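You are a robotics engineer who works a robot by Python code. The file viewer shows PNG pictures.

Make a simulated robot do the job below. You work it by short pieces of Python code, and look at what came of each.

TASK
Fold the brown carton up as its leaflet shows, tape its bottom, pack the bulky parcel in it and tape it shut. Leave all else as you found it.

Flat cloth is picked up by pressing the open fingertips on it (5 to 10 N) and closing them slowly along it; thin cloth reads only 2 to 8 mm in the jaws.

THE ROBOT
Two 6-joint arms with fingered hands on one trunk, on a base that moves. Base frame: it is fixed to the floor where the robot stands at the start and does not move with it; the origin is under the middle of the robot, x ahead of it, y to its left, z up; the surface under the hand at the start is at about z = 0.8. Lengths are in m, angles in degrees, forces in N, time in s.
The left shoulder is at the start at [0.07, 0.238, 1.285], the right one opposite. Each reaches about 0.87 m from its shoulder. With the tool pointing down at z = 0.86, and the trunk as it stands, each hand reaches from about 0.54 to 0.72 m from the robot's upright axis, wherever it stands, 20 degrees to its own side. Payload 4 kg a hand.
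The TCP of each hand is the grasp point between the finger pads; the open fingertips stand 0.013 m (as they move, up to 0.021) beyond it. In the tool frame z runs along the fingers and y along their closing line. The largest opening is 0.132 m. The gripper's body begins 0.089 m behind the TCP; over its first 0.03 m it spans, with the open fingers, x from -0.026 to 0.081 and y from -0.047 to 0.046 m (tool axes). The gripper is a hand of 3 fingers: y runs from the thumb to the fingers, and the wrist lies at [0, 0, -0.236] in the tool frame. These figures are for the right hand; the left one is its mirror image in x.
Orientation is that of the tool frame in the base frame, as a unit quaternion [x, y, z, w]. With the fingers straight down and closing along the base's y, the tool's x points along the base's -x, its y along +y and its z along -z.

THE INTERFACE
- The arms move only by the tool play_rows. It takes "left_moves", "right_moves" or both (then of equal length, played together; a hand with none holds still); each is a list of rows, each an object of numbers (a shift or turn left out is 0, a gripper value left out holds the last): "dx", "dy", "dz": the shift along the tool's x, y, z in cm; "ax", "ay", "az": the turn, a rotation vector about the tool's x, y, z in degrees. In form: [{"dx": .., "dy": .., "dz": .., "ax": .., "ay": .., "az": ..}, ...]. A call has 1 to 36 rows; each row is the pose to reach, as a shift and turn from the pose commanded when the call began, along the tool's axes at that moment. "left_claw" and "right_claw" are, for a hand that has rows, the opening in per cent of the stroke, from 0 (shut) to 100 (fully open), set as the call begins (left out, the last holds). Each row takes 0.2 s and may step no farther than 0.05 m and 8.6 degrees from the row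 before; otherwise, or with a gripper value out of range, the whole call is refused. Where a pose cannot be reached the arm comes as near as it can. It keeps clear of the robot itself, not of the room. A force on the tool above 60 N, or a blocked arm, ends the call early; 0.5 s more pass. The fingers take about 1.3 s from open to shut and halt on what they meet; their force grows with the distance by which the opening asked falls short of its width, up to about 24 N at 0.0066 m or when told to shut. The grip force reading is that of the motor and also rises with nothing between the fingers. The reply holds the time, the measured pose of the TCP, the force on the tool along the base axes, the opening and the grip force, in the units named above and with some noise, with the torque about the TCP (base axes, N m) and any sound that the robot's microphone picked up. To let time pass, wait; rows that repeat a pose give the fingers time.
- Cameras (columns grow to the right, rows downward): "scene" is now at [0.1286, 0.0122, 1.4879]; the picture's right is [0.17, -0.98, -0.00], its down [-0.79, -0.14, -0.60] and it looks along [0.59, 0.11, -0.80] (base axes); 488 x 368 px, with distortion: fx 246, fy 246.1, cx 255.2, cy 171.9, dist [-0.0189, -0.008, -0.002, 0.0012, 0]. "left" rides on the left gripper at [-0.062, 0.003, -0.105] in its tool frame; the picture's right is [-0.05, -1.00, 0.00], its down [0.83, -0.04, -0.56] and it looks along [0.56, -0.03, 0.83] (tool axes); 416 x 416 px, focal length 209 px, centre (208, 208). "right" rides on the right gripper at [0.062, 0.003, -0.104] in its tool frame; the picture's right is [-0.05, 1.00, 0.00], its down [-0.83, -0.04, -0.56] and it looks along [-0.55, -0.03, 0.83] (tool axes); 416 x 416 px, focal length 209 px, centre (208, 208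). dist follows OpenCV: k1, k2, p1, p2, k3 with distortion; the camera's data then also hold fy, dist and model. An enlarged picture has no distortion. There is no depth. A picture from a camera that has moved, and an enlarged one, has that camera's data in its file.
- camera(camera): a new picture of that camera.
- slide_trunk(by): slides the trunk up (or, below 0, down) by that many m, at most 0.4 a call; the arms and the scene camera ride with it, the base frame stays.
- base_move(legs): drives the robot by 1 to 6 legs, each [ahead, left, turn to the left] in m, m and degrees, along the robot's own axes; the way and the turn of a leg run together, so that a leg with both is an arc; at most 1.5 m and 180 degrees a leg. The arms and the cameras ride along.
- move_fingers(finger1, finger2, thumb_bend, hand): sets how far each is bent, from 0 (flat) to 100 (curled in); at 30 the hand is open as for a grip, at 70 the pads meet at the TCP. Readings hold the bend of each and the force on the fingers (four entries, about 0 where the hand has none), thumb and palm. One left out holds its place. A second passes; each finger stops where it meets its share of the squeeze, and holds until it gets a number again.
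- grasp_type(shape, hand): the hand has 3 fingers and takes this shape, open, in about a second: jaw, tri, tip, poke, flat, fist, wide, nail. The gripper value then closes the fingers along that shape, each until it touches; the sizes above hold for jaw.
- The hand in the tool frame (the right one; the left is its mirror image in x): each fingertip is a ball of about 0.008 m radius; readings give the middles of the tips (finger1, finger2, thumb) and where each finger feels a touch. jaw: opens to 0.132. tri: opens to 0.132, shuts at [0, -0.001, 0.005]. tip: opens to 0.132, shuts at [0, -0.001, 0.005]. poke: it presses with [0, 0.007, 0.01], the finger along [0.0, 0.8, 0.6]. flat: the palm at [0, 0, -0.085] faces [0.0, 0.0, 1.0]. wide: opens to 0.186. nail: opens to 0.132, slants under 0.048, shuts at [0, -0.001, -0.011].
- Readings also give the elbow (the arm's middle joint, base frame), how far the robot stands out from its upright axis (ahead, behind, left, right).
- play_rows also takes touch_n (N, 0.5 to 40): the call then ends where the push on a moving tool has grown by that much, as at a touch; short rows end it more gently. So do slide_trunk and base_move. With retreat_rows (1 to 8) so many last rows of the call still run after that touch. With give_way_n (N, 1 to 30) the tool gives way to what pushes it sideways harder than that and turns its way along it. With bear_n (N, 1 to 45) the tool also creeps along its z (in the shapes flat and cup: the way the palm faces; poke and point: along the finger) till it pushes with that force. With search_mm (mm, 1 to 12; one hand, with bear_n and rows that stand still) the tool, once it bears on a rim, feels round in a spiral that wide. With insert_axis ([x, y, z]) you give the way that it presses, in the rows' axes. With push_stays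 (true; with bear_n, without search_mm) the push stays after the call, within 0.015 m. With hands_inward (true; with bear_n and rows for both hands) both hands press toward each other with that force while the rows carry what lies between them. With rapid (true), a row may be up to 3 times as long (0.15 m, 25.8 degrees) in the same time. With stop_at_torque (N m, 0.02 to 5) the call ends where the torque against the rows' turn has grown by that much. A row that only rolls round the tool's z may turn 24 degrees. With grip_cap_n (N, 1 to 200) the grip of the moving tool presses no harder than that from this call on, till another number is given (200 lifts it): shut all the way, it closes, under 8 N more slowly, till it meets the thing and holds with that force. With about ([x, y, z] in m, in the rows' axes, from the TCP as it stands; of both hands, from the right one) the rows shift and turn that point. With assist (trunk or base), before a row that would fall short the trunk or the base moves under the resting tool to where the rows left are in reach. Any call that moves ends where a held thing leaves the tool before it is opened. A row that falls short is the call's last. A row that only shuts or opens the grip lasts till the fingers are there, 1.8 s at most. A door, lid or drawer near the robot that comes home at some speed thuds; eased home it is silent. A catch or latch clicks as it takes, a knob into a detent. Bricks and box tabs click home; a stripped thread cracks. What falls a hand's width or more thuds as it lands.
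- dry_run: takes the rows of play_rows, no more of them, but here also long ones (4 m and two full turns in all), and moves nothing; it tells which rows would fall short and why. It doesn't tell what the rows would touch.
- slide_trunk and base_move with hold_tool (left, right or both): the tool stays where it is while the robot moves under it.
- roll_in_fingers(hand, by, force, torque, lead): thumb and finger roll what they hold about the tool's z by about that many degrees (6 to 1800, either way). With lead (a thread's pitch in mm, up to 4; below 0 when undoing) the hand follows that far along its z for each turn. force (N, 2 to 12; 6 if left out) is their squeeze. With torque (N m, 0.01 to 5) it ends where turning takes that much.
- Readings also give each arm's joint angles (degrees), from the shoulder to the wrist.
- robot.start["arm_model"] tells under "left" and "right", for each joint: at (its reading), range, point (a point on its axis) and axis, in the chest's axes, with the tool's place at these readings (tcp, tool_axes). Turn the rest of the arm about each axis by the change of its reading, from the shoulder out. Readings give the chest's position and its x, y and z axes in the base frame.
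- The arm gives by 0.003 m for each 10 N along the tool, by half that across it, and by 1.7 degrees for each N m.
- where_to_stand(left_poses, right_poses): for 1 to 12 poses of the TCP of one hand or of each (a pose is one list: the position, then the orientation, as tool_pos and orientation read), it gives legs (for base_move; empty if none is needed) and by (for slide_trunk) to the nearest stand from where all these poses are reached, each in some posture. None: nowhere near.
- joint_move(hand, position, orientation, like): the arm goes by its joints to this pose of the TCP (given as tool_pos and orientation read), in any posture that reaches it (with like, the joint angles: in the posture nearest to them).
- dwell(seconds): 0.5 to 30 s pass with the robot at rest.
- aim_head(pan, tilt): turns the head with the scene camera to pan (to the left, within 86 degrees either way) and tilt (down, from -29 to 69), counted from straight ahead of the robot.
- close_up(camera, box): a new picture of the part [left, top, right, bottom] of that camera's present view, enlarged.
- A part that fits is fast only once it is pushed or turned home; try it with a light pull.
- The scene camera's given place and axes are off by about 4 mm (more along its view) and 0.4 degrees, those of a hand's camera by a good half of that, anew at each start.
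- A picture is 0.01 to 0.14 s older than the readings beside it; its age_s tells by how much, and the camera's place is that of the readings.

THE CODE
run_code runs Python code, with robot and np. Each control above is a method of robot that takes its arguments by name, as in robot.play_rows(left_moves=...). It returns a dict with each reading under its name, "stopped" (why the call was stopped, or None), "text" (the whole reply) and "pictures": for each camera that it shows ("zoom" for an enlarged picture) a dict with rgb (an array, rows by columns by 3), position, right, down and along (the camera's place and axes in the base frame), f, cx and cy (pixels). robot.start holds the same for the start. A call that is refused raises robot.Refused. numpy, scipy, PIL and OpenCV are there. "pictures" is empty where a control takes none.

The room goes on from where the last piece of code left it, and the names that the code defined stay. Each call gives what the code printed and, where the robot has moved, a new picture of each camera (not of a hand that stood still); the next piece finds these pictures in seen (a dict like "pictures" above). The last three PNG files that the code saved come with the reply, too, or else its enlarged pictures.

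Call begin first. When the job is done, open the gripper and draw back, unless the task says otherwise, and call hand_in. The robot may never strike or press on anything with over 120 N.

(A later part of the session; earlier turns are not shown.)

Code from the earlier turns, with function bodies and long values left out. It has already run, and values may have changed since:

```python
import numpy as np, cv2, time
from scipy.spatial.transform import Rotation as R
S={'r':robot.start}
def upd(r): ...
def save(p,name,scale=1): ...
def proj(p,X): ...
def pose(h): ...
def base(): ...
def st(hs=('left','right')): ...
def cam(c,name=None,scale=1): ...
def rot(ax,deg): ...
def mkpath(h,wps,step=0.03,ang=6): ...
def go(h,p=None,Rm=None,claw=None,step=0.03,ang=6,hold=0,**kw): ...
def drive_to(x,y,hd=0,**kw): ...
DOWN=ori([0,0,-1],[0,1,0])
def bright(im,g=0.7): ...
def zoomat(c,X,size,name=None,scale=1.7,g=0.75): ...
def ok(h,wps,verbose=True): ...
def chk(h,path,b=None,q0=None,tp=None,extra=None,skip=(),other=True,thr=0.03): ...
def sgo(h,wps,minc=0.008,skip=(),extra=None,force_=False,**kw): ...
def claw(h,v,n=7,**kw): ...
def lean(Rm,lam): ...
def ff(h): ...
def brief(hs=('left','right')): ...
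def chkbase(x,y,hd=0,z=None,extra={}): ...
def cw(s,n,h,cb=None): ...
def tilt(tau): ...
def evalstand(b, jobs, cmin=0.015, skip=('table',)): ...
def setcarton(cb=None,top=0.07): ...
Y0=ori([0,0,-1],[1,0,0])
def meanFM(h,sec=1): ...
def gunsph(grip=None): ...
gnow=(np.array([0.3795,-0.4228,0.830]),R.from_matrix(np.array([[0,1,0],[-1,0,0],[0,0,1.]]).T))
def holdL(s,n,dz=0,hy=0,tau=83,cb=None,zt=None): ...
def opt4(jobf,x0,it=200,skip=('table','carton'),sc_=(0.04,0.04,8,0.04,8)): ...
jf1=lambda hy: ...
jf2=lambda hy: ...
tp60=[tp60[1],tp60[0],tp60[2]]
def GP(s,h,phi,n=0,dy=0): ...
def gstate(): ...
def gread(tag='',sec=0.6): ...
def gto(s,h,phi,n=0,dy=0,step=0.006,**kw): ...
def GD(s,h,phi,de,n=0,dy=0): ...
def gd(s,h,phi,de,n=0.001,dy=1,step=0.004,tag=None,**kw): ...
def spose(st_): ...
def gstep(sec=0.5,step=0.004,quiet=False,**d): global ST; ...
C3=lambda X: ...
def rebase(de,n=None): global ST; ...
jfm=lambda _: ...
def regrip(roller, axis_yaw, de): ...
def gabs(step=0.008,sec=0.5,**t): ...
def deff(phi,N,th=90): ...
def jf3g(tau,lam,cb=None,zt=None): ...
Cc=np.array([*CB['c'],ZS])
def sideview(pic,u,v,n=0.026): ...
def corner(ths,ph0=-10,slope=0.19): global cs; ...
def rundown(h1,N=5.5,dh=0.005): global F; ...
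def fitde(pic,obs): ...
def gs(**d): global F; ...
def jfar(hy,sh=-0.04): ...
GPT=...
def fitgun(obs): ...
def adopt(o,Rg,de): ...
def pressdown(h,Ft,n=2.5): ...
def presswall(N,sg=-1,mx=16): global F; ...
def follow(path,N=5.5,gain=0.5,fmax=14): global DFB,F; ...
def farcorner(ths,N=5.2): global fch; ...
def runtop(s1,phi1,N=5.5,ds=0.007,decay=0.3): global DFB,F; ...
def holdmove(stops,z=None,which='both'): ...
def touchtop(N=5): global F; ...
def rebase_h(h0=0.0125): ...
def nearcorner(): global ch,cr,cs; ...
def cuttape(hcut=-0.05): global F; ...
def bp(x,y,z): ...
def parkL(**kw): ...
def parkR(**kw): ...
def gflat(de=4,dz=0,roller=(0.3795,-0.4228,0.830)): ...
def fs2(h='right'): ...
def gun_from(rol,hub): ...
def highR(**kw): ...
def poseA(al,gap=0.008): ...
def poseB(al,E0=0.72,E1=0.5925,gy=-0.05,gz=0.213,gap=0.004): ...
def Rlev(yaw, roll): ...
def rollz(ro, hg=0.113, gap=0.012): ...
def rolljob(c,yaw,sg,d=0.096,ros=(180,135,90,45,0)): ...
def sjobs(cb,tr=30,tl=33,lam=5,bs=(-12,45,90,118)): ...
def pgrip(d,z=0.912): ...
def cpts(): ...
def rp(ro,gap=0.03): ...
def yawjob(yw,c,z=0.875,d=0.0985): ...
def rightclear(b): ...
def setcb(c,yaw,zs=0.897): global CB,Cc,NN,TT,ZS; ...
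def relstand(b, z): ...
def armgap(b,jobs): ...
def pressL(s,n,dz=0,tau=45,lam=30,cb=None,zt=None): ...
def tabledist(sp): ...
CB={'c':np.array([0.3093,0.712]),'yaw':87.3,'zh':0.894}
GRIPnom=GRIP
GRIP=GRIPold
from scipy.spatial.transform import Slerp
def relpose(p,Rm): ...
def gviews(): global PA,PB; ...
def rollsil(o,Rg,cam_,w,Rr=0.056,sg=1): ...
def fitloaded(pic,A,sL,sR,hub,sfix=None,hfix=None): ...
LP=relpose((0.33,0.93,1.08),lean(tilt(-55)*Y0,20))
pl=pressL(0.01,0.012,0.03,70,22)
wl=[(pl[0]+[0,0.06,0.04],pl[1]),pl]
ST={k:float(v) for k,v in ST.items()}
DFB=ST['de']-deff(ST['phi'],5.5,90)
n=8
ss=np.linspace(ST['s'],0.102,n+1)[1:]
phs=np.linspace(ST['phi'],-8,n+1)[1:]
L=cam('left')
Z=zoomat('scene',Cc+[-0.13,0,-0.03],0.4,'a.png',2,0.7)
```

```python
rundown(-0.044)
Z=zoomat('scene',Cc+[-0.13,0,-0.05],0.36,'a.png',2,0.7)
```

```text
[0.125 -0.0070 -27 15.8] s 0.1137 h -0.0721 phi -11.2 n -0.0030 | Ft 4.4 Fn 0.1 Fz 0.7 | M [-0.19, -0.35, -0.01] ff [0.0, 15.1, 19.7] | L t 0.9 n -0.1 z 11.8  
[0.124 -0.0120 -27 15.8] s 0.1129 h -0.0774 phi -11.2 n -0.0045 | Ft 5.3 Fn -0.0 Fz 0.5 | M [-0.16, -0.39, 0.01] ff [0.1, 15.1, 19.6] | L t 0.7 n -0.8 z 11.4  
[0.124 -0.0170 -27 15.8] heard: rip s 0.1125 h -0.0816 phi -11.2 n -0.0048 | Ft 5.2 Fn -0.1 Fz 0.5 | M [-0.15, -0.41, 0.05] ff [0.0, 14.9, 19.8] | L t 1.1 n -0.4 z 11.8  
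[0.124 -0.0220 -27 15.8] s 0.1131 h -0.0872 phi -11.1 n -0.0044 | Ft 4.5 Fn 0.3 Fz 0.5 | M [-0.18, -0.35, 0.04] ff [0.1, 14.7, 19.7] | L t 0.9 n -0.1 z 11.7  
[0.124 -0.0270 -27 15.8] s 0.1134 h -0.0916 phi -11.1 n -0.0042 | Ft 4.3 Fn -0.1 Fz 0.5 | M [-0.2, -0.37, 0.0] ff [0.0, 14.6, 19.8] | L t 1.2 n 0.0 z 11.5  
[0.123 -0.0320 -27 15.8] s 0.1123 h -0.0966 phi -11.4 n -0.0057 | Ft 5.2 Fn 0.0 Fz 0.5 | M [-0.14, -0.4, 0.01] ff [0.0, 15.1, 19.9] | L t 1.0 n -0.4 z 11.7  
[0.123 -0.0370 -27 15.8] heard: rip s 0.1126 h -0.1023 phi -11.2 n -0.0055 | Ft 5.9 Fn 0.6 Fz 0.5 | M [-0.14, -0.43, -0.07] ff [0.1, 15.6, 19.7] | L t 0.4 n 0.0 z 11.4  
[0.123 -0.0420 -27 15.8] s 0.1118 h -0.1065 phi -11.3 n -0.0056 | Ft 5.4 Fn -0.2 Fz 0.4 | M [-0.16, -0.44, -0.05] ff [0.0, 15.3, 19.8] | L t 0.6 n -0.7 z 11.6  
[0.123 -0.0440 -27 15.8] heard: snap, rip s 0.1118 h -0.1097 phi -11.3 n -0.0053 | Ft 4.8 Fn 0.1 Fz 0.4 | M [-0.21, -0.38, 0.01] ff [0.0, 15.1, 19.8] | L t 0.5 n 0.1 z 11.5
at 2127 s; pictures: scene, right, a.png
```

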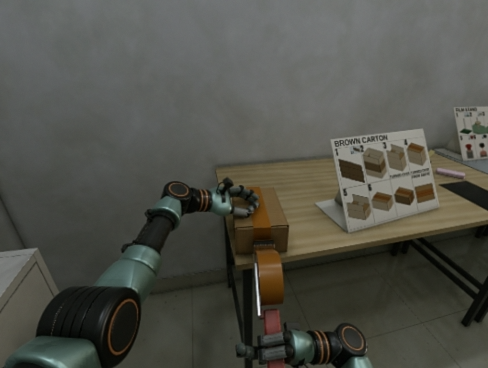

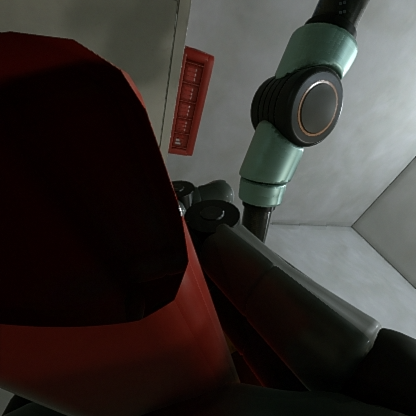

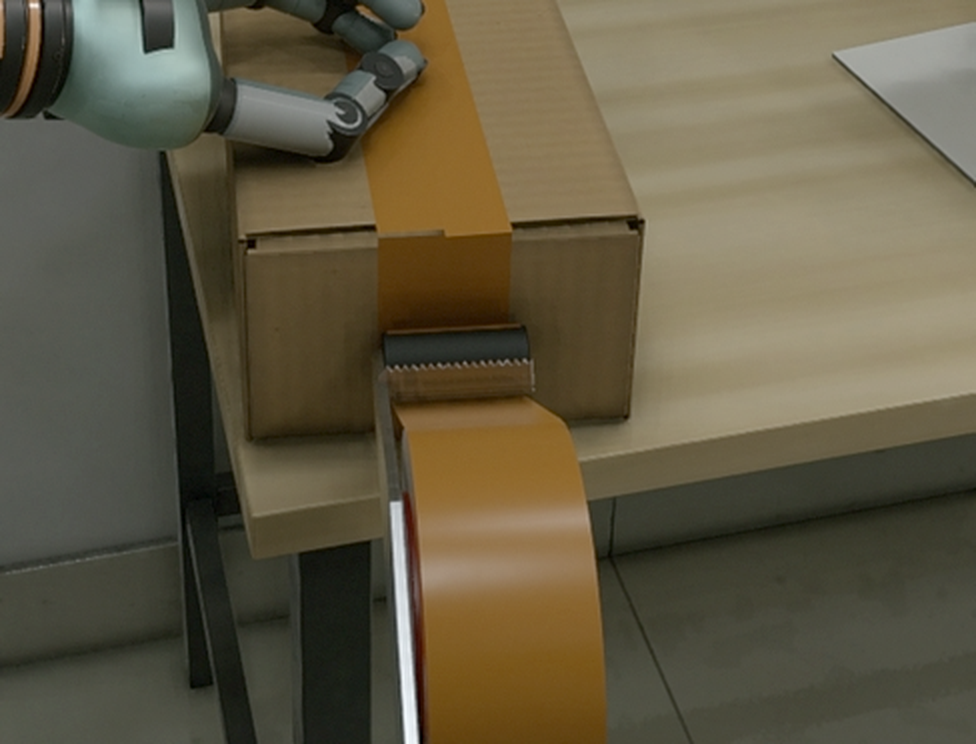

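```python
cutok=cuttape(-0.05)
Z=zoomat('scene',Cc+[-0.13,0,-0.0],0.45,'a.png',2,0.7)
```

```text
[0.123 -0.0440 -27 11.8] s 0.1120 h -0.0957 phi -14.9 n -0.0041 | Ft 2.9 Fn 0.4 Fz 0.0 | M [-0.21, -0.36, 0.24] ff [0.2, 10.5, 19.7] | L t 0.9 n -0.2 z 11.7  
[0.123 -0.0440 -27 7.8] s 0.1136 h -0.0798 phi -18.8 n -0.0027 | Ft 2.1 Fn 0.1 Fz -0.6 | M [-0.2, -0.35, 0.31] ff [0.9, 7.4, 21.2] | L t 1.1 n 0.2 z 12.0  
[0.129 -0.0440 -27 4.8] s 0.1226 h -0.0686 phi -21.6 n -0.0035 | Ft -0.0 Fn 0.0 Fz 0.1 | M [-0.26, -0.28, 0.41] ff [4.2, 3.3, 21.5] | L t 2.4 n -0.1 z 11.8  
[0.141 -0.0440 -27 4.8] s 0.1342 h -0.0680 phi -21.6 n -0.0023 | Ft -0.5 Fn -0.2 Fz -0.1 | M [-0.28, -0.26, 0.39] ff [4.3, 3.3, 21.5] | L t 1.6 n -0.2 z 12.0  
{'s': 0.1372, 'h': -0.0563, 'phi': np.float64(-24.5614), 'de': 3, 'n': -0.003, 'dy': np.float64(-1.6051)}
[0.142 -0.0500 -10 2.0] s 0.1427 h -0.0573 phi -8.2 n -0.0019 | Ft 0.1 Fn -0.1 Fz -0.1 | M [-0.27, -0.2, 0.48] ff [6.2, 2.5, 21.6] | L t 0.9 n -0.1 z 12.0  
[0.142 -0.0500 10 2.0] s 0.1477 h -0.0566 phi 11.7 n -0.0016 | Ft 0.3 Fn -0.0 Fz -0.2 | M [-0.28, -0.14, 0.48] ff [7.9, 1.7, 21.8] | L t 1.3 n -0.3 z 11.7  
[0.142 -0.0500 30 2.0] s 0.1497 h -0.0541 phi 31.7 n 0.0000 | Ft 0.1 Fn -0.1 Fz -0.1 | M [-0.28, 0.0, 0.45] ff [8.6, 1.6, 22.1] | L t 1.4 n 0.4 z 12.1  
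[0.142 -0.0500 42 2.0] s 0.1504 h -0.0515 phi 43.1 n 0.0016 | Ft -0.1 Fn -0.0 Fz -0.6 | M [-0.25, 0.1, 0.36] ff [8.9, 1.5, 22.4] | L t 1.8 n 0.1 z 12.3  
[0.142 -0.0500 52 2.0] s 0.1513 h -0.0508 phi 53.6 n 0.0014 | Ft -0.4 Fn -0.2 Fz -0.3 | M [-0.19, 0.14, 0.34] ff [8.9, 1.5, 22.4] | L t 1.1 n 0.1 z 12.4  
[0.140 -0.0500 52 2.0] s 0.1484 h -0.0499 phi 53.4 n 0.0006 | Ft 0.0 Fn 0.0 Fz -0.4 | M [-0.17, 0.12, 0.31] ff [8.9, 1.5, 22.4] | L t 1.6 n 0.2 z 12.1  
[0.138 -0.0500 52 2.0] s 0.1472 h -0.0506 phi 53.4 n 0.0005 | Ft 0.4 Fn 0.3 Fz -0.1 | M [-0.2, 0.15, 0.35] ff [8.9, 1.4, 22.4] | L t 1.4 n -0.0 z 12.2  
[0.136 -0.0500 52 2.0] s 0.1452 h -0.0501 phi 53.5 n 0.0011 | Ft -0.0 Fn 0.0 Fz -0.4 | M [-0.19, 0.14, 0.32] ff [8.9, 1.5, 22.4] | L t 1.2 n -0.2 z 12.1  
[0.134 -0.0500 52 2.0] s 0.1434 h -0.0504 phi 53.4 n 0.0022 | Ft 0.2 Fn 0.7 Fz 0.0 | M [-0.21, 0.13, 0.32] ff [9.1, 1.5, 22.5] | L t 1.9 n 0.8 z 12.2  
[0.132 -0.0500 52 2.0] s 0.1410 h -0.0506 phi 53.4 n -0.0003 | Ft -0.1 Fn -0.0 Fz -0.4 | M [-0.21, 0.1, 0.3] ff [9.2, 1.5, 22.3] | L t 1.3 n 0.1 z 12.1  
[0.130 -0.0500 52 2.0] s 0.1400 h -0.0498 phi 53.5 n 0.0017 | Ft 0.7 Fn 0.3 Fz -0.2 | M [-0.19, 0.14, 0.34] ff [9.1, 1.5, 22.4] | L t 1.2 n 0.0 z 12.6  
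[0.128 -0.0500 52 2.0] s 0.1370 h -0.0511 phi 53.5 n 0.0018 | Ft 0.1 Fn 0.6 Fz -0.7 | M [-0.22, 0.15, 0.31] ff [9.2, 1.4, 22.5] | L t 1.3 n 0.0 z 12.5  
[0.126 -0.0500 52 2.0] s 0.1346 h -0.0491 phi 53.4 n -0.0002 | Ft 0.7 Fn 0.1 Fz -0.3 | M [-0.17, 0.17, 0.31] ff [9.2, 1.4, 22.5] | L t 1.2 n -0.1 z 12.5  
[0.124 -0.0500 52 2.0] s 0.1331 h -0.0500 phi 53.4 n 0.0014 | Ft -0.1 Fn -0.1 Fz 0.0 | M [-0.21, 0.14, 0.31] ff [9.3, 1.4, 22.5] | L t 1.5 n 0.4 z 12.3  
[0.122 -0.0500 52 2.0] s 0.1310 h -0.0503 phi 53.4 n 0.0028 | Ft 0.3 Fn 0.3 Fz -0.3 | M [-0.24, 0.13, 0.3] ff [9.3, 1.4, 22.4] | L t 1.4 n -0.4 z 12.2  
[0.120 -0.0500 52 2.0] s 0.1309 h -0.0496 phi 53.5 n 0.0012 | Ft -0.0 Fn 0.0 Fz -0.0 | M [-0.23, 0.15, 0.32] ff [9.4, 1.3, 22.6] | L t 1.5 n 0.1 z 12.1  
[0.118 -0.0500 52 2.0] s 0.1290 h -0.0497 phi 53.4 n 0.0006 | Ft 0.1 Fn 0.6 Fz -0.2 | M [-0.21, 0.14, 0.33] ff [9.3, 1.3, 22.4] | L t 1.7 n 0.6 z 11.9  
[0.116 -0.0500 52 2.0] s 0.1278 h -0.0498 phi 53.4 n 0.0018 | Ft 0.3 Fn 0.2 Fz 0.0 | M [-0.24, 0.17, 0.34] ff [9.4, 1.4, 22.6] | L t 1.4 n 0.2 z 12.0  
[0.114 -0.0500 52 2.0] s 0.1259 h -0.0501 phi 53.6 n 0.0011 | Ft 0.4 Fn 0.3 Fz 0.2 | M [-0.23, 0.11, 0.39] ff [10.2, 1.2, 22.5] | L t 1.2 n 0.3 z 12.1  
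[0.112 -0.0500 52 2.0] s 0.1231 h -0.0510 phi 53.8 n 0.0002 | Ft 0.9 Fn -0.2 Fz 0.2 | M [-0.27, 0.03, 0.45] ff [11.0, 1.1, 22.5] | L t 1.0 n 0.2 z 12.0  
[0.110 -0.0500 52 1.4] heard: snap s 0.1206 h -0.0502 phi 53.3 n 0.0002 | Ft 1.9 Fn 0.7 Fz 0.4 | M [-0.28, -0.06, 0.55] ff [13.2, 0.8, 22.4] | L t 0.7 n 0.0 z 11.7  
cut True
at 2169 s; pictures: scene, right, a.png
```

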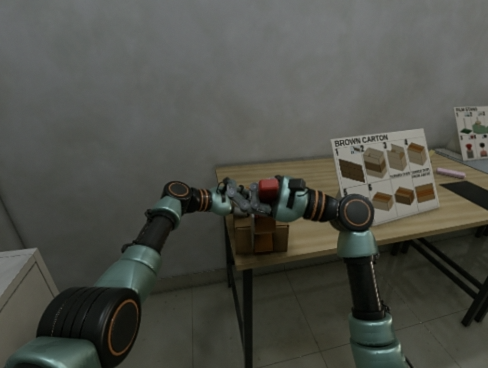

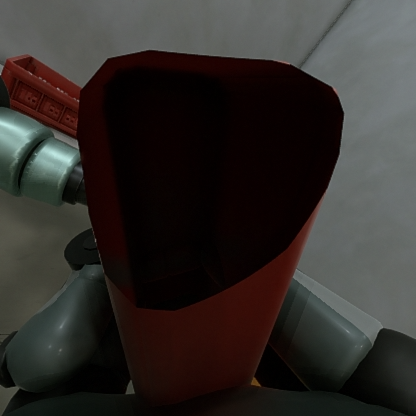

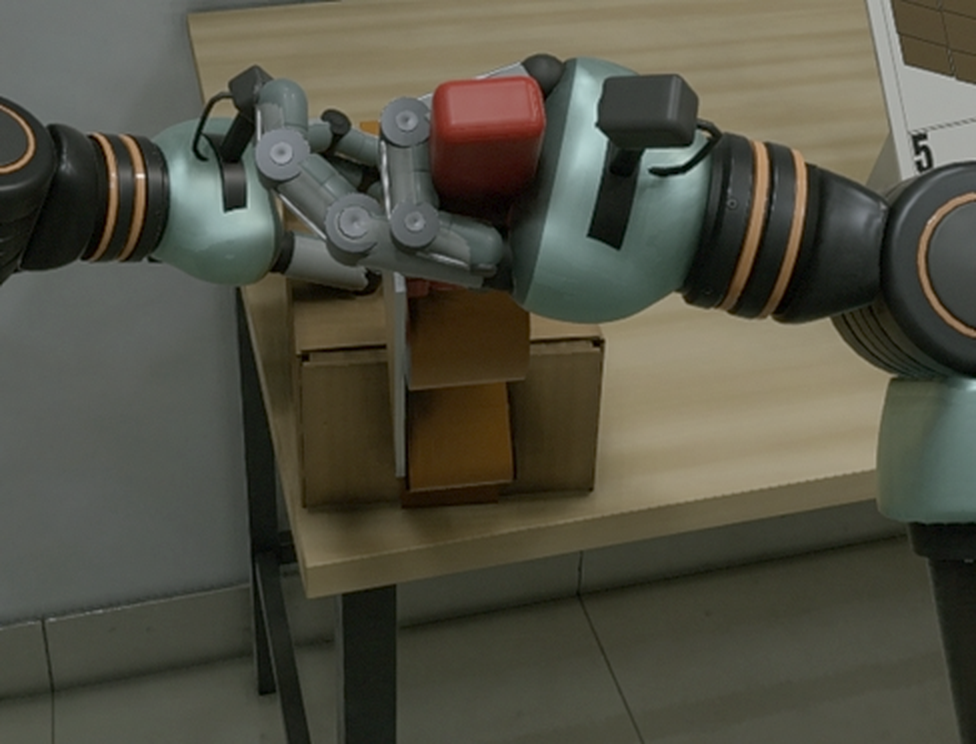

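```python
gs(s=0.035,step=0.005)
gs(s=0.025,h=0.13,step=0.008)
p,Rm=pose('left')
go('left',p+[0,0,0.03],Rm,step=0.005);brief()
sgo('left',[(p+[-0.01,0.10,0.08],Rm),LP],step=0.015,ang=4,claw=100);st()
PA=zoomat('left',Cc+[0.0,0,-0.02],0.36,'a.png',2,0.7)
Z=zoomat('scene',Cc+[-0.05,0,-0.03],0.36,'b.png',2,0.7)
```

```text
[0.145 -0.0500 52 1.4] s 0.1520 h -0.0506 phi 52.7 n 0.0000 | Ft -0.3 Fn 0.3 Fz -0.3 | M [-0.21, 0.14, 0.32] ff [10.3, 0.9, 22.5] | L t 1.1 n -0.2 z 11.9  
[0.170 0.0800 52 1.4] s 0.1793 h 0.0808 phi 52.7 n 0.0032 | Ft -0.0 Fn 0.0 Fz -0.1 | M [-0.19, 0.12, 0.34] ff [10.8, 0.8, 22.8] | L t 1.2 n -0.2 z 11.8  
2176.9  l [0.3318, 0.7595, 0.9098] F[0.9, -0.2, -0.1] ff[0.1, 0.0, 0.0] | r [0.0744, 0.8604, 1.2047] F[-0.1, 1.2, -3.9] ff[11.1, 0.9, 0.1]  stopped in row 4 (left hand): the held thing left the tool; the comman ['stopped in row 4 (left hand): the held thing left the tool; the commanded pose is now the measured one']
near {'carton': 0.009}
t 2181.0 stopped None base [-0.422, 0.919, -3.8] chest z 1.0545
  left [0.2809, 0.9625, 1.0134] x [0.19, 0.61, -0.77] y [0.93, 0.14, 0.34] z [0.32, -0.78, -0.54] F [-0.3, -0.2, -0.1] M [-0.0, 0.02, 0.01] gap 0.1318 gf 0.1 ff [0.0, 0.1, 0.1, 0.0, 0.0, 0.1] J [63.3, 4.0, 0.0, 72.8, 53.6, -98.2, 26.2]
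  right [0.0754, 0.8613, 1.2054] x [-0.66, 0.08, 0.74] y [0.67, -0.38, 0.64] z [0.33, 0.92, 0.19] F [0.1, 0.1, -3.2] M [0.31, 0.25, 0.02] gap 0.0 gf 0.1 ff [11.0, 0.8, 0.0, 0.0, 0.1, 22.8] J [48.1, 3.2, 0.0, 117.7, 80.1, -73.9, 35.3]
at 2181 s; pictures: scene, right, left, a.png, b.png
```

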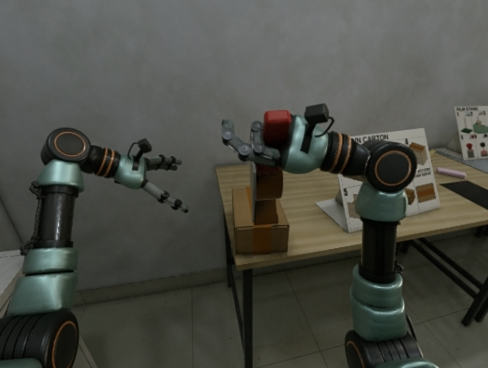

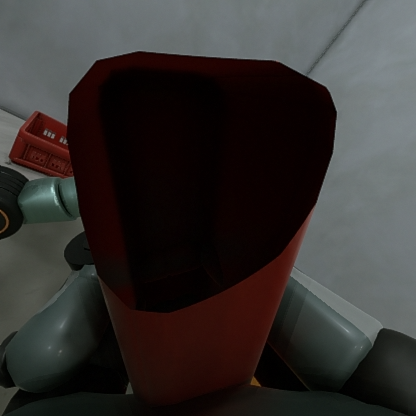

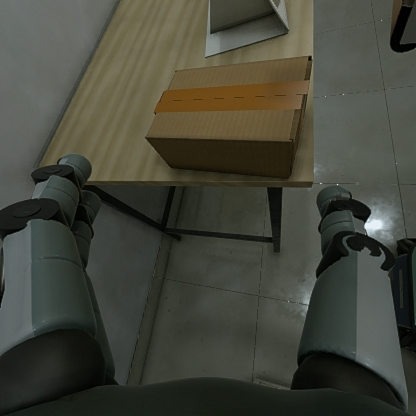

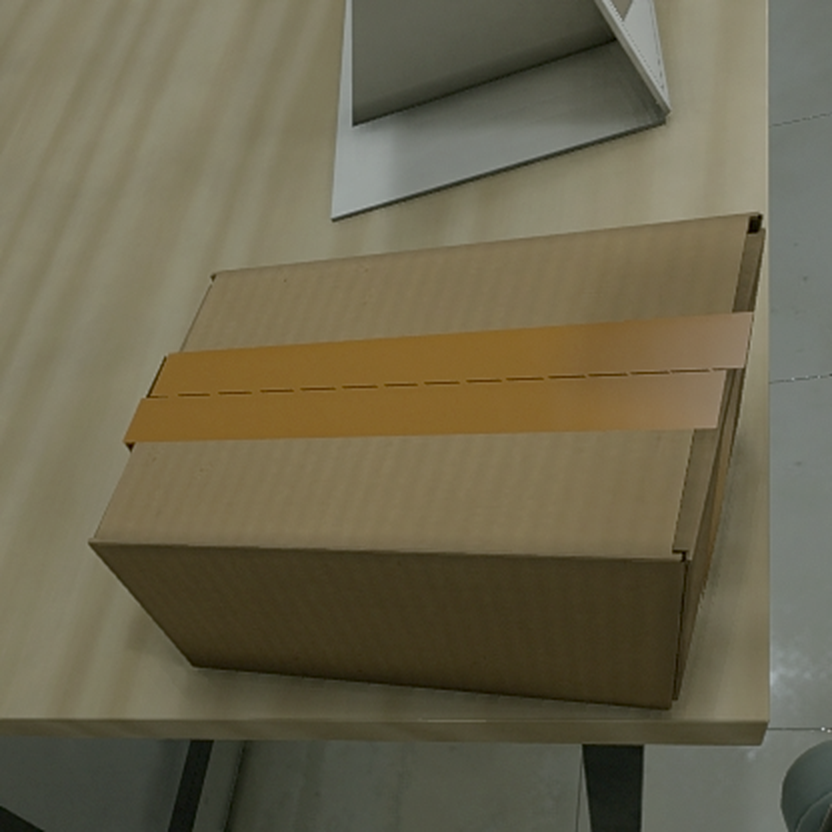

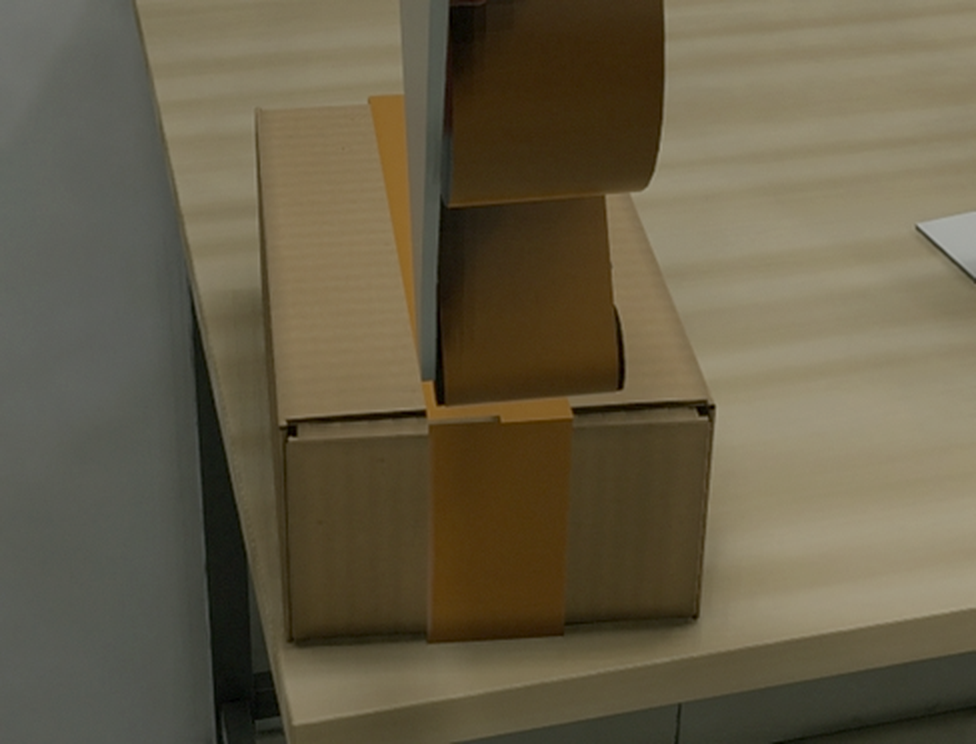

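```python
setcarton(CB,0.004)
upd(robot.slide_trunk(by=0.22));upd(robot.slide_trunk(by=1.48-S['r']['chest position'][2]));st()
parkL()
GSB=np.vstack([gunsph(GRIP),gunsph(GRIPnom)]);EX={'right':GSB}
p,Rm=pose('right');tg=(bp(0.53,-0.33,1.15),rot([0,0,1],base()[2])*lean(DOWN,30))
sl=Slerp([0,1],R.concatenate([Rm,tg[1]]))
wps=[(p*0.65+tg[0]*0.35+[0.06,0,0],sl(0.3)),(p*0.3+tg[0]*0.7+[0.04,0,0],sl(0.65)),tg]
print(chk('right',mkpath('right',wps,0.02,8),extra=GSB,thr=0.08),ok('right',wps))
```

```text
t 2187.4 stopped None base [-0.422, 0.919, -3.8] chest z 1.4821
  left [0.2822, 0.9614, 1.44] x [0.18, 0.61, -0.77] y [0.93, 0.15, 0.34] z [0.32, -0.78, -0.54] F [-0.0, -0.8, 0.3] M [-0.01, -0.04, 0.05] gap 0.1318 gf 0.1 ff [0.0, 0.0, 0.0, 0.0, 0.1, 0.0] J [62.7, 3.9, 0.0, 73.7, 53.2, -98.1, 26.8]
  right [0.0754, 0.8602, 1.6314] x [-0.66, 0.09, 0.74] y [0.67, -0.38, 0.64] z [0.34, 0.92, 0.19] F [-0.4, -0.5, -3.9] M [0.36, 0.22, 0.05] gap 0.0 gf 0.0 ff [11.5, 0.8, 0.1, 0.0, 0.0, 23.1] J [47.8, 3.4, 0.0, 118.0, 80.2, -73.8, 35.4]
{'err': np.float64(0.0), 'marg': np.float64(5.5), 'q': [8.0, 29.0, 0.0, 118.0, 27.0, -93.0, -77.0], 'near': {}} True
at 2191 s; pictures: scene, right, left
```

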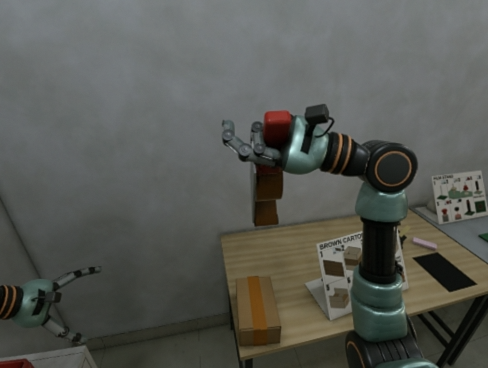

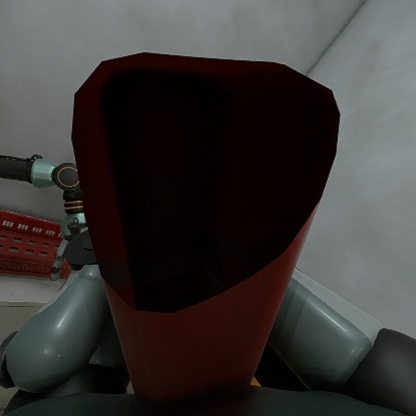

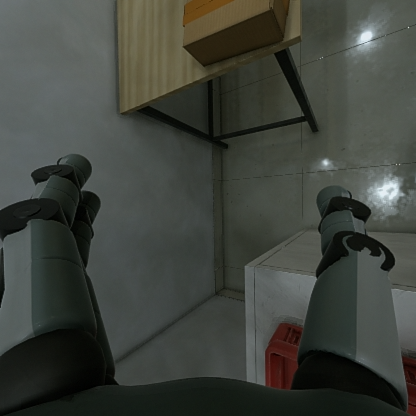

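```python
sgo('right',wps,extra=GSB,step=0.02,ang=4);st('right');fs2()
print(chkbase(-0.3,0.6,0,extra=EX),chkbase(-0.12,0.58,0,extra=EX))
for b in ((-0.12,0.58,0,1.48),(-0.16,0.6,0,1.42)):
  for nm,(p_,R_) in dict(a=([0.56,0.93,1.05],rot([0,0,1],-15)*lean(tilt(-45)*Y0,15)),b=([0.55,0.90,1.06],lean(tilt(-35)*Y0,20)),c=([0.55,0.80,1.05],lean(DOWN,20))).items():
    cp=np.array(p_)+R_.apply([-0.062,0.003,-0.105]);al=R_.apply([0.56,-0.03,0.83]);d=cw(0.11,0,-0.045)-cp
    print(b,nm,cp.round(2),round(float(np.degrees(np.arccos(al@d/np.linalg.norm(d))))),evalstand(b,[('left',[(np.array(p_),R_)],[30,20,0,70,60,-80,0],tp60,None)]))
```

```text
t 2198.2 stopped None base [-0.422, 0.919, -3.8] chest z 1.4828
  right [0.0875, 0.5481, 1.1542] x [-0.86, 0.05, -0.5] y [0.07, 1.0, -0.01] z [0.5, -0.04, -0.87] F [-0.7, -0.0, -3.7] M [-0.01, 0.29, 0.02] gap 0.0 gf 0.1 ff [5.0, 1.3, 0.0, 0.0, 0.0, 21.2] J [8.9, 29.3, 0.0, 117.8, 26.6, -93.6, -77.3]
fist [100.0, 100.0, 86.0] [[0.0124, -0.0315, -0.0809], [-0.013, -0.0316, -0.0819], [-0.0006, 0.0041, -0.0037]] [5.0, 1.3, 0.0, 0.0, 0.0, 21.2] [-0.7 -0.  -3.7] None
{} {}
(-0.12, 0.58, 0, 1.48) a [0.54 0.97 1.16] 32 (np.float64(-99.11318389576385), None)
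(-0.12, 0.58, 0, 1.48) b [0.51 0.91 1.18] 39 (np.float64(20.653612629038406), [[[49, 21, 0, 33, 54, -80, -30]]])
(-0.12, 0.58, 0, 1.48) c [0.57 0.8  1.17] 11 (np.float64(17.780944117530307), [[[35, -2, 0, 67, -2, -82, 91]]])
(-0.16, 0.6, 0, 1.42) a [0.54 0.97 1.16] 32 (np.float64(-99.11917265538229), None)
(-0.16, 0.6, 0, 1.42) b [0.51 0.91 1.18] 39 (np.float64(9.365851935875455), [[[62, 18, 0, 21, 48, -80, -29]]])
(-0.16, 0.6, 0, 1.42) c [0.57 0.8  1.17] 11 (np.float64(19.10161811653274), [[[46, -4, 0, 59, -4, -85, 92]]])
at 2198 s; pictures: scene, right
```

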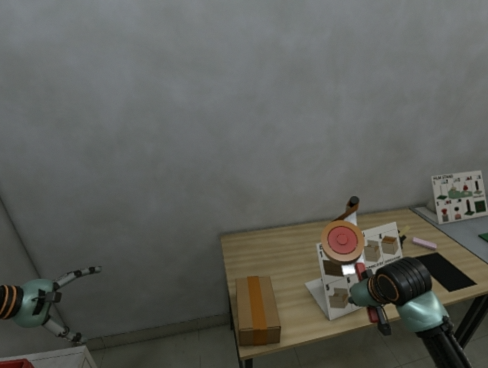

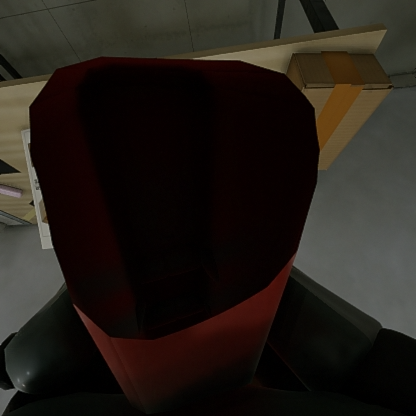

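```python
drive_to(-0.40,0.56,0);drive_to(-0.12,0.53,0);st()
pc_,Rc_=np.array([0.58,0.77,1.03]),lean(DOWN,22)
sl=Slerp([0,1],R.concatenate([pose('left')[1],Rc_]))
sgo('left',[((pose('left')[0]+pc_)/2,sl(0.5)),(pc_,Rc_)],step=0.02,hold=1);st('left')
PA=zoomat('left',cw(0.06,0,-0.03),0.3,'a.png',2,0.6)
```

```text
t 2212.0 stopped None base [-0.126, 0.523, -0.3] chest z 1.483
  left [0.458, 0.8435, 1.2009] x [0.29, 0.87, -0.41] y [0.82, -0.01, 0.58] z [0.5, -0.5, -0.71] F [1.1, -0.7, -0.2] M [-0.01, 0.01, 0.01] gap 0.1318 gf 0.0 ff [0.0, 0.0, 0.0, 0.0, 0.1, 0.1] J [15.8, 42.7, 0.0, 100.6, 71.4, -76.3, 0.3]
  right [0.4121, 0.1879, 1.1536] x [-0.87, -0.01, -0.49] y [0.0, 1.0, -0.01] z [0.49, -0.01, -0.87] F [-0.3, -0.2, -3.5] M [-0.05, 0.28, 0.02] gap 0.0 gf 0.0 ff [3.9, 2.0, 0.1, 0.0, 0.0, 22.0] J [9.3, 29.0, 0.0, 117.4, 26.5, -94.3, -77.5]
t 2217.0 stopped None base [-0.126, 0.523, -0.3] chest z 1.4821
  left [0.5822, 0.772, 1.0307] x [-0.93, -0.0, -0.37] y [-0.0, 1.0, 0.0] z [0.37, 0.0, -0.93] F [-0.2, 0.4, -0.1] M [-0.0, -0.01, -0.01] gap 0.1318 gf 0.0 ff [0.0, 0.0, 0.0, 0.0, 0.0, 0.1] J [39.2, 0.9, 0.0, 55.9, 0.7, -73.1, 89.7]
at 2217 s; pictures: scene, right, left, a.png
```

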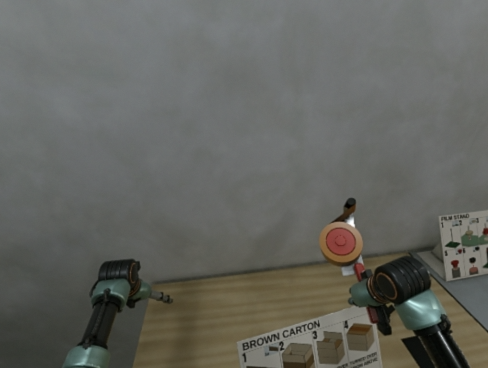

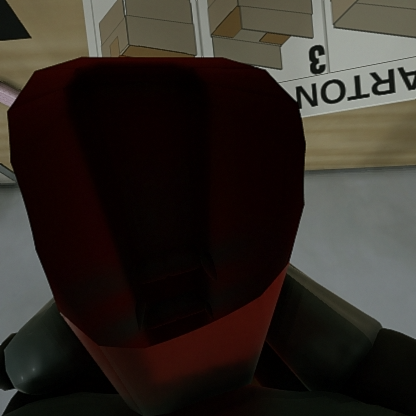

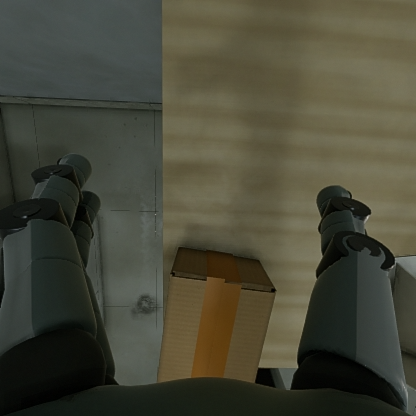

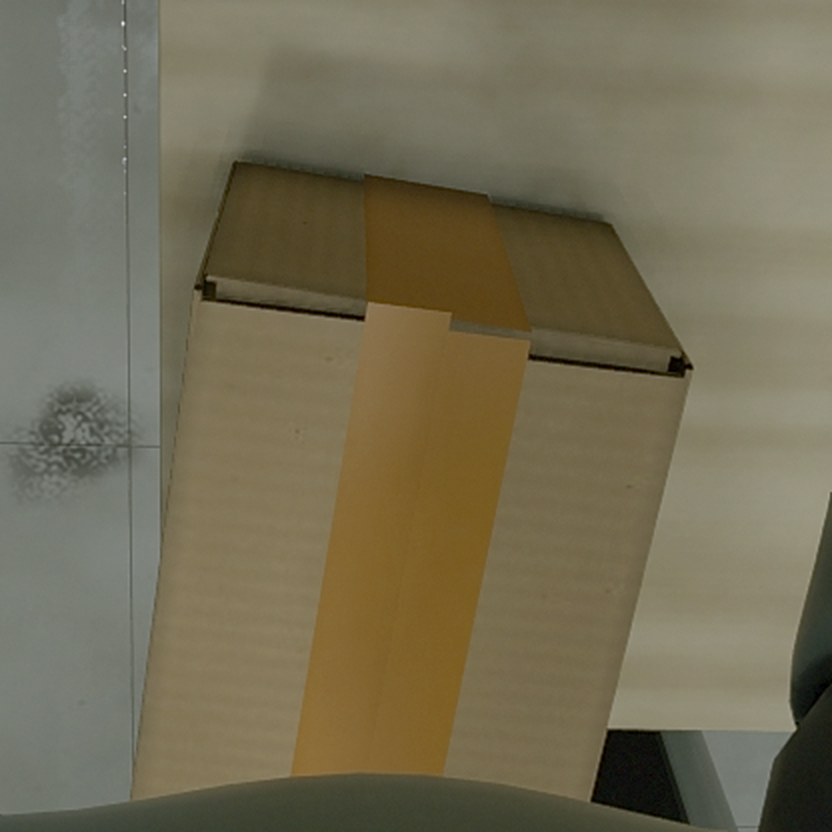

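```python
pk=(bp(0.58,0.32,1.2),rot([0,0,1],base()[2])*lean(tilt(-30)*Y0,35));sl=Slerp([0,1],R.concatenate([pose('left')[1],pk[1]]))
sgo('left',[((pose('left')[0]+pk[0])/2,sl(0.5)),pk],step=0.025)
c=chkbase(-0.29,0.523,0,extra=EX);print(c);drive_to(-0.29,0.523,0)
c=chkbase(-0.28,0.0,0,extra=EX);print(c);drive_to(-0.28,0.0,0)
upd(robot.slide_trunk(by=1.45-S['r']['chest position'][2]));st();fs2()
RO=(0.39,-0.385,0.83)
wps=[gflat(4,0.2,RO),gflat(4,0.06,RO)];wps[0]=(wps[0][0]+[0.03,0,0],lean(wps[0][1],10))
print(chk('right',mkpath('right',wps+[gflat(4,0,RO)],0.02,8),extra=gunsph(GRIP),thr=0.05),ok('right',wps+[gflat(4,0,RO)]))
```

```text
{}
{}
t 2229.0 stopped None base [-0.283, 0.009, -0.4] chest z 1.4533
  left [0.2998, 0.3185, 1.1656] x [0.3, 0.86, -0.41] y [0.82, -0.01, 0.58] z [0.49, -0.51, -0.7] F [0.2, 0.2, -0.8] M [-0.03, -0.05, -0.01] gap 0.1318 gf 0.1 ff [0.1, 0.0, 0.1, 0.1, 0.0, 0.0] J [14.6, 42.6, 0.0, 101.1, 71.8, -75.5, 0.0]
  right [0.2537, -0.3339, 1.1168] x [-0.89, -0.0, -0.46] y [0.01, 1.0, -0.02] z [0.46, -0.02, -0.89] F [0.1, 0.4, -4.6] M [-0.05, 0.27, -0.04] gap 0.0 gf 0.1 ff [3.2, 2.5, 0.0, 0.1, 0.0, 22.9] J [10.2, 27.7, 0.0, 115.9, 25.7, -95.9, -78.8]
fist [100.0, 100.0, 87.0] [[0.0124, -0.0315, -0.0809], [-0.013, -0.0316, -0.0819], [0.0003, 0.005, -0.0042]] [3.2, 2.5, 0.0, 0.1, 0.0, 22.9] [ 0.1  0.4 -4.6] None
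{'err': np.float64(0.0001), 'marg': np.float64(20.8), 'q': [19.0, 15.0, 0.0, 38.0, 35.0, -65.0, -114.0], 'near': {'table': -0.003}} True
at 2229 s; pictures: scene, right, left
```

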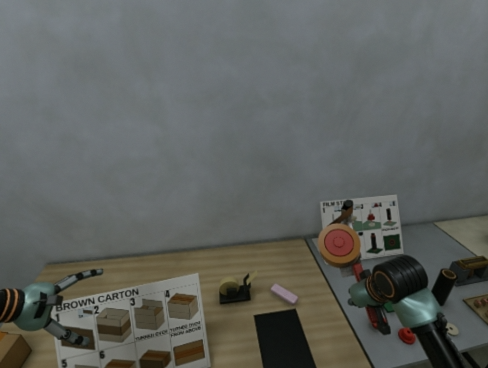

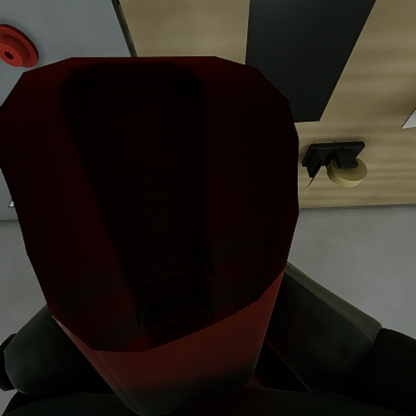

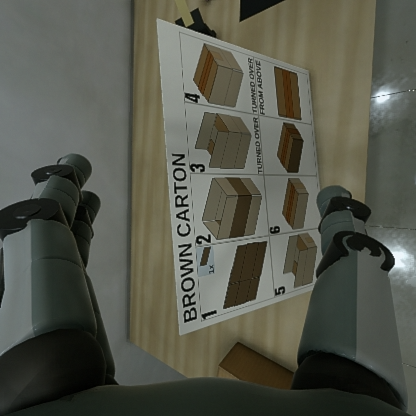

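```python
sgo('right',wps[:1]+[gflat(4,0.05,RO)],extra=gunsph(GRIP),step=0.015,ang=4,hold=1);st('right');fs2()
upd(robot.aim_head(pan=-30,tilt=52))
Z=zoomat('scene',[0.27,-0.35,0.87],0.42,'a.png',2,0.7)
g=gflat(0,0.05,RO);o_=np.array(RO)+[0,0,0.05]
for nm,P_ in (('roller top',[0,0,0.026]),('hub',[0.0614,0.105,0.03]),('B',GPT['B'])): print(nm,(proj(Z,o_+gnow[1].apply(P_))[0]*2).round())
```

```text
t 2234.7 stopped None base [-0.283, 0.009, -0.4] chest z 1.4533
  right [0.1555, -0.3183, 0.8037] x [-1.0, -0.03, 0.01] y [-0.02, 0.96, 0.29] z [-0.02, 0.29, -0.96] F [-0.1, 0.3, -3.7] M [0.03, 0.51, -0.01] gap 0.0 gf 0.0 ff [3.6, 2.5, 0.1, 0.0, 0.0, 23.8] J [10.7, 17.9, 0.0, 59.5, 35.7, -76.1, -106.3]
fist [100.0, 100.0, 87.0] [[0.0124, -0.0315, -0.0809], [-0.013, -0.0316, -0.0819], [0.0003, 0.005, -0.0042]] [3.6, 2.5, 0.1, 0.0, 0.0, 23.8] [-0.1  0.3 -3.7] None
roller top [418. 104.]
hub [424. 320.]
B [486. 544.]
at 2236 s; pictures: scene, right, a.png
```

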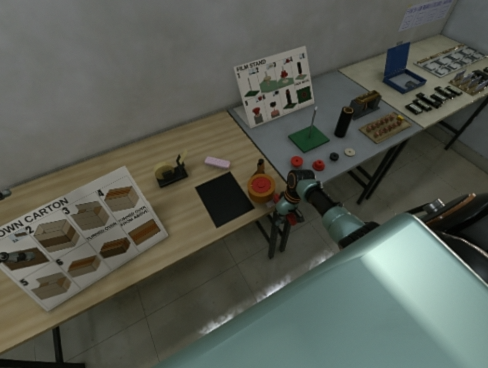

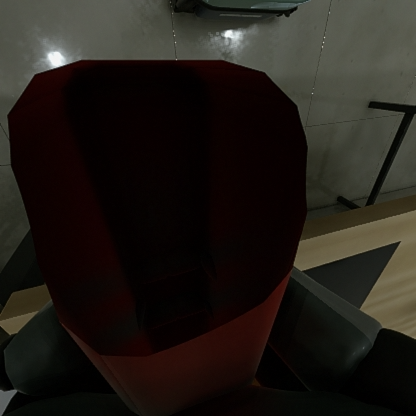

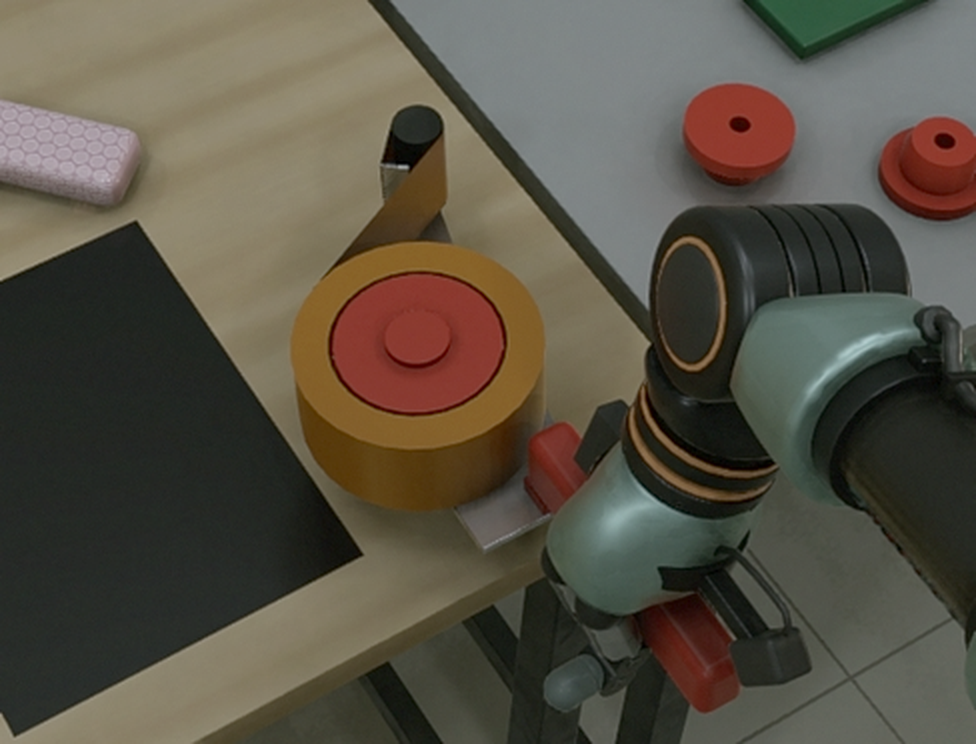

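```python
for dz in (0.025,0.015,0.009,0.005,0.002,0.0,-0.0015,-0.003,-0.0045):
    go('right',*gflat(4,dz,RO),step=0.002,hold=1);Fm,Mm=meanFM('right',0.5);print(dz,pose('right')[0].round(4),Fm,Mm,ff('right'))
    if Fm[2]>-0.5: break
Z=zoomat('scene',[0.27,-0.35,0.83],0.42,'a.png',2,0.7)
```

```text
0.025 [ 0.1522 -0.3205  0.7826] [-0.24  0.18 -3.92] [0.018 0.516 0.02 ] [3.5, 2.6, 0.0, 0.0, 0.1, 24.1]
0.015 [ 0.1535 -0.3172  0.7709] [-0.16  0.18 -4.21] [0.04  0.517 0.   ] [3.5, 2.8, 0.0, 0.0, 0.1, 24.3]
0.009 [ 0.1558 -0.3211  0.7666] [ 0.48  0.37 -2.65] [0.057 0.281 0.02 ] [3.7, 2.8, 0.1, 0.0, 0.0, 23.1]
0.005 [ 0.1523 -0.3193  0.7617] [ 0.03  0.3  -0.69] [ 0.061 -0.06   0.03 ] [4.4, 2.8, 0.1, 0.1, 0.0, 22.4]
0.002 [ 0.1522 -0.3189  0.7597] [-0.69 -0.32  2.24] [ 0.119 -0.303  0.   ] [4.9, 2.9, 0.1, 0.0, 0.1, 23.4]
at 2248 s; pictures: scene, right, a.png
```

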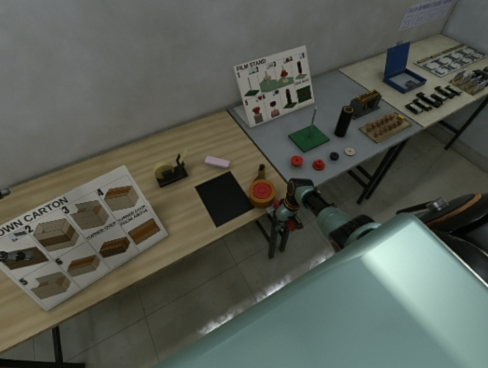

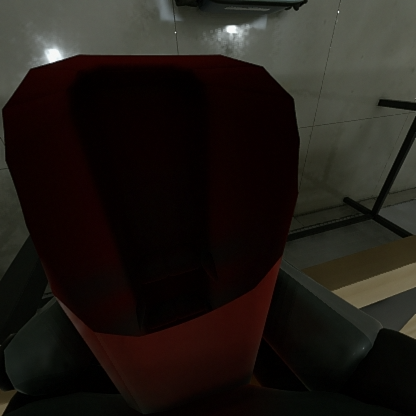

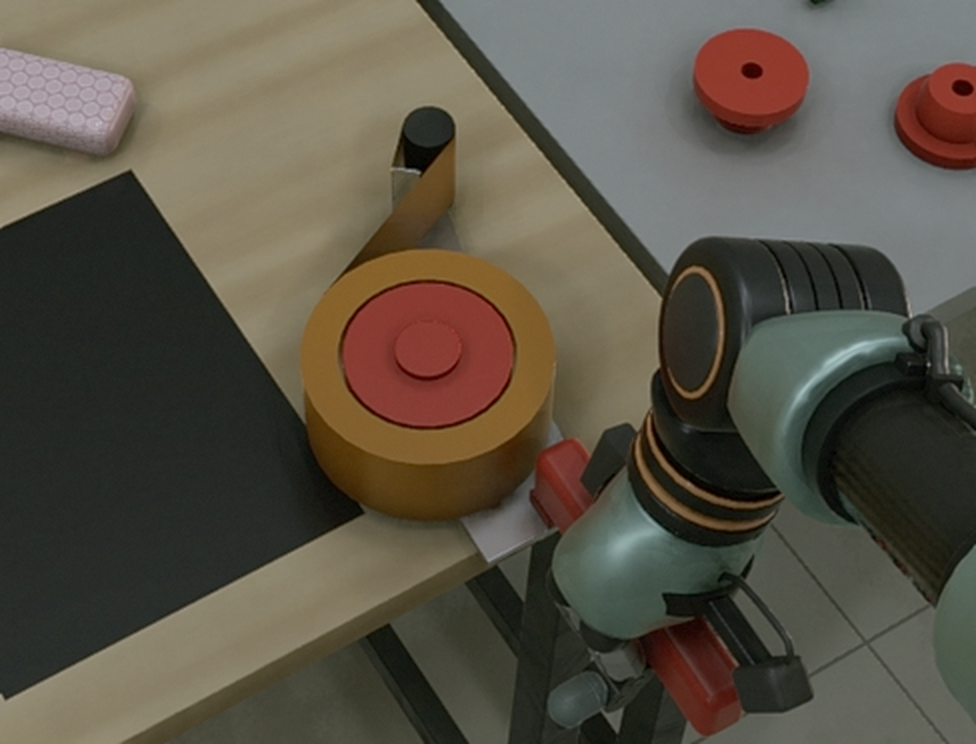

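```python
go('right',*gflat(4,0.0045,RO),step=0.002,hold=1);print(meanFM('right',0.5))
upd(robot.grasp_type(shape='flat',hand='right'));fs2()
upd(robot.grasp_type(shape='jaw',hand='right'));fs2()
Z=zoomat('scene',[0.22,-0.35,0.81],0.42,'a.png',2,0.7)
```

```text
(array([-1.16, -0.26,  0.31]), array([ 0.112, -0.344,  0.   ]))
flat [91.0, 90.0, 27.0] [[0.0115, -0.0403, -0.0165], [-0.0126, -0.0408, -0.0142], [0.0006, 0.0082, 0.0083]] [23.1, 16.3, 0.0, 0.0, 97.3, 67.6] [-1.1 -0.3  0.6] None
jaw [80.0, 80.0, 32.0] [[0.0122, -0.0194, 0.0], [-0.0122, -0.0193, -0.0009], [-0.0011, 0.0223, -0.0003]] [3.0, 0.4, 0.0, 0.0, 6.2, 3.2] [-1.  -0.1 -1.2] None
at 2252 s; pictures: scene, a.png
```

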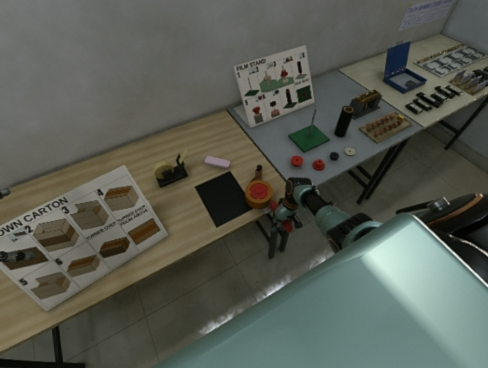

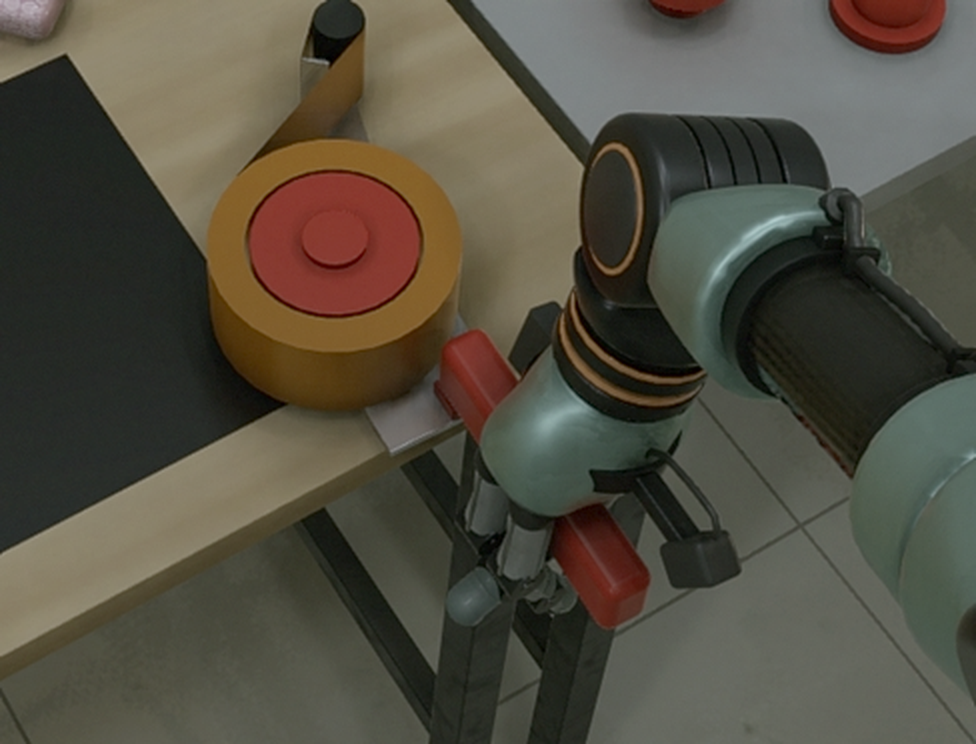

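```python
upd(robot.dwell(seconds=0.6));fs2()
claw('right',100,6);fs2()
Z=zoomat('scene',[0.22,-0.35,0.81],0.42,'a.png',2,0.7)
```

```text
jaw [24.0, 24.0, 24.0] [[0.0128, 0.0797, 0.0033], [-0.0126, 0.08, 0.0022], [0.0, -0.0791, 0.0018]] [0.1, 0.0, 0.1, 0.0, 0.0, 0.0] [0.4 0.  0.4] None
jaw [30.0, 30.0, 26.0] [[0.0121, 0.074, 0.0048], [-0.0119, 0.0736, 0.0048], [-0.0001, -0.0745, 0.004]] [0.0, 0.0, 0.0, 0.0, 0.0, 0.0] [ 0.2  0.2 -0.2] None
at 2256 s; pictures: scene, right, a.png
```

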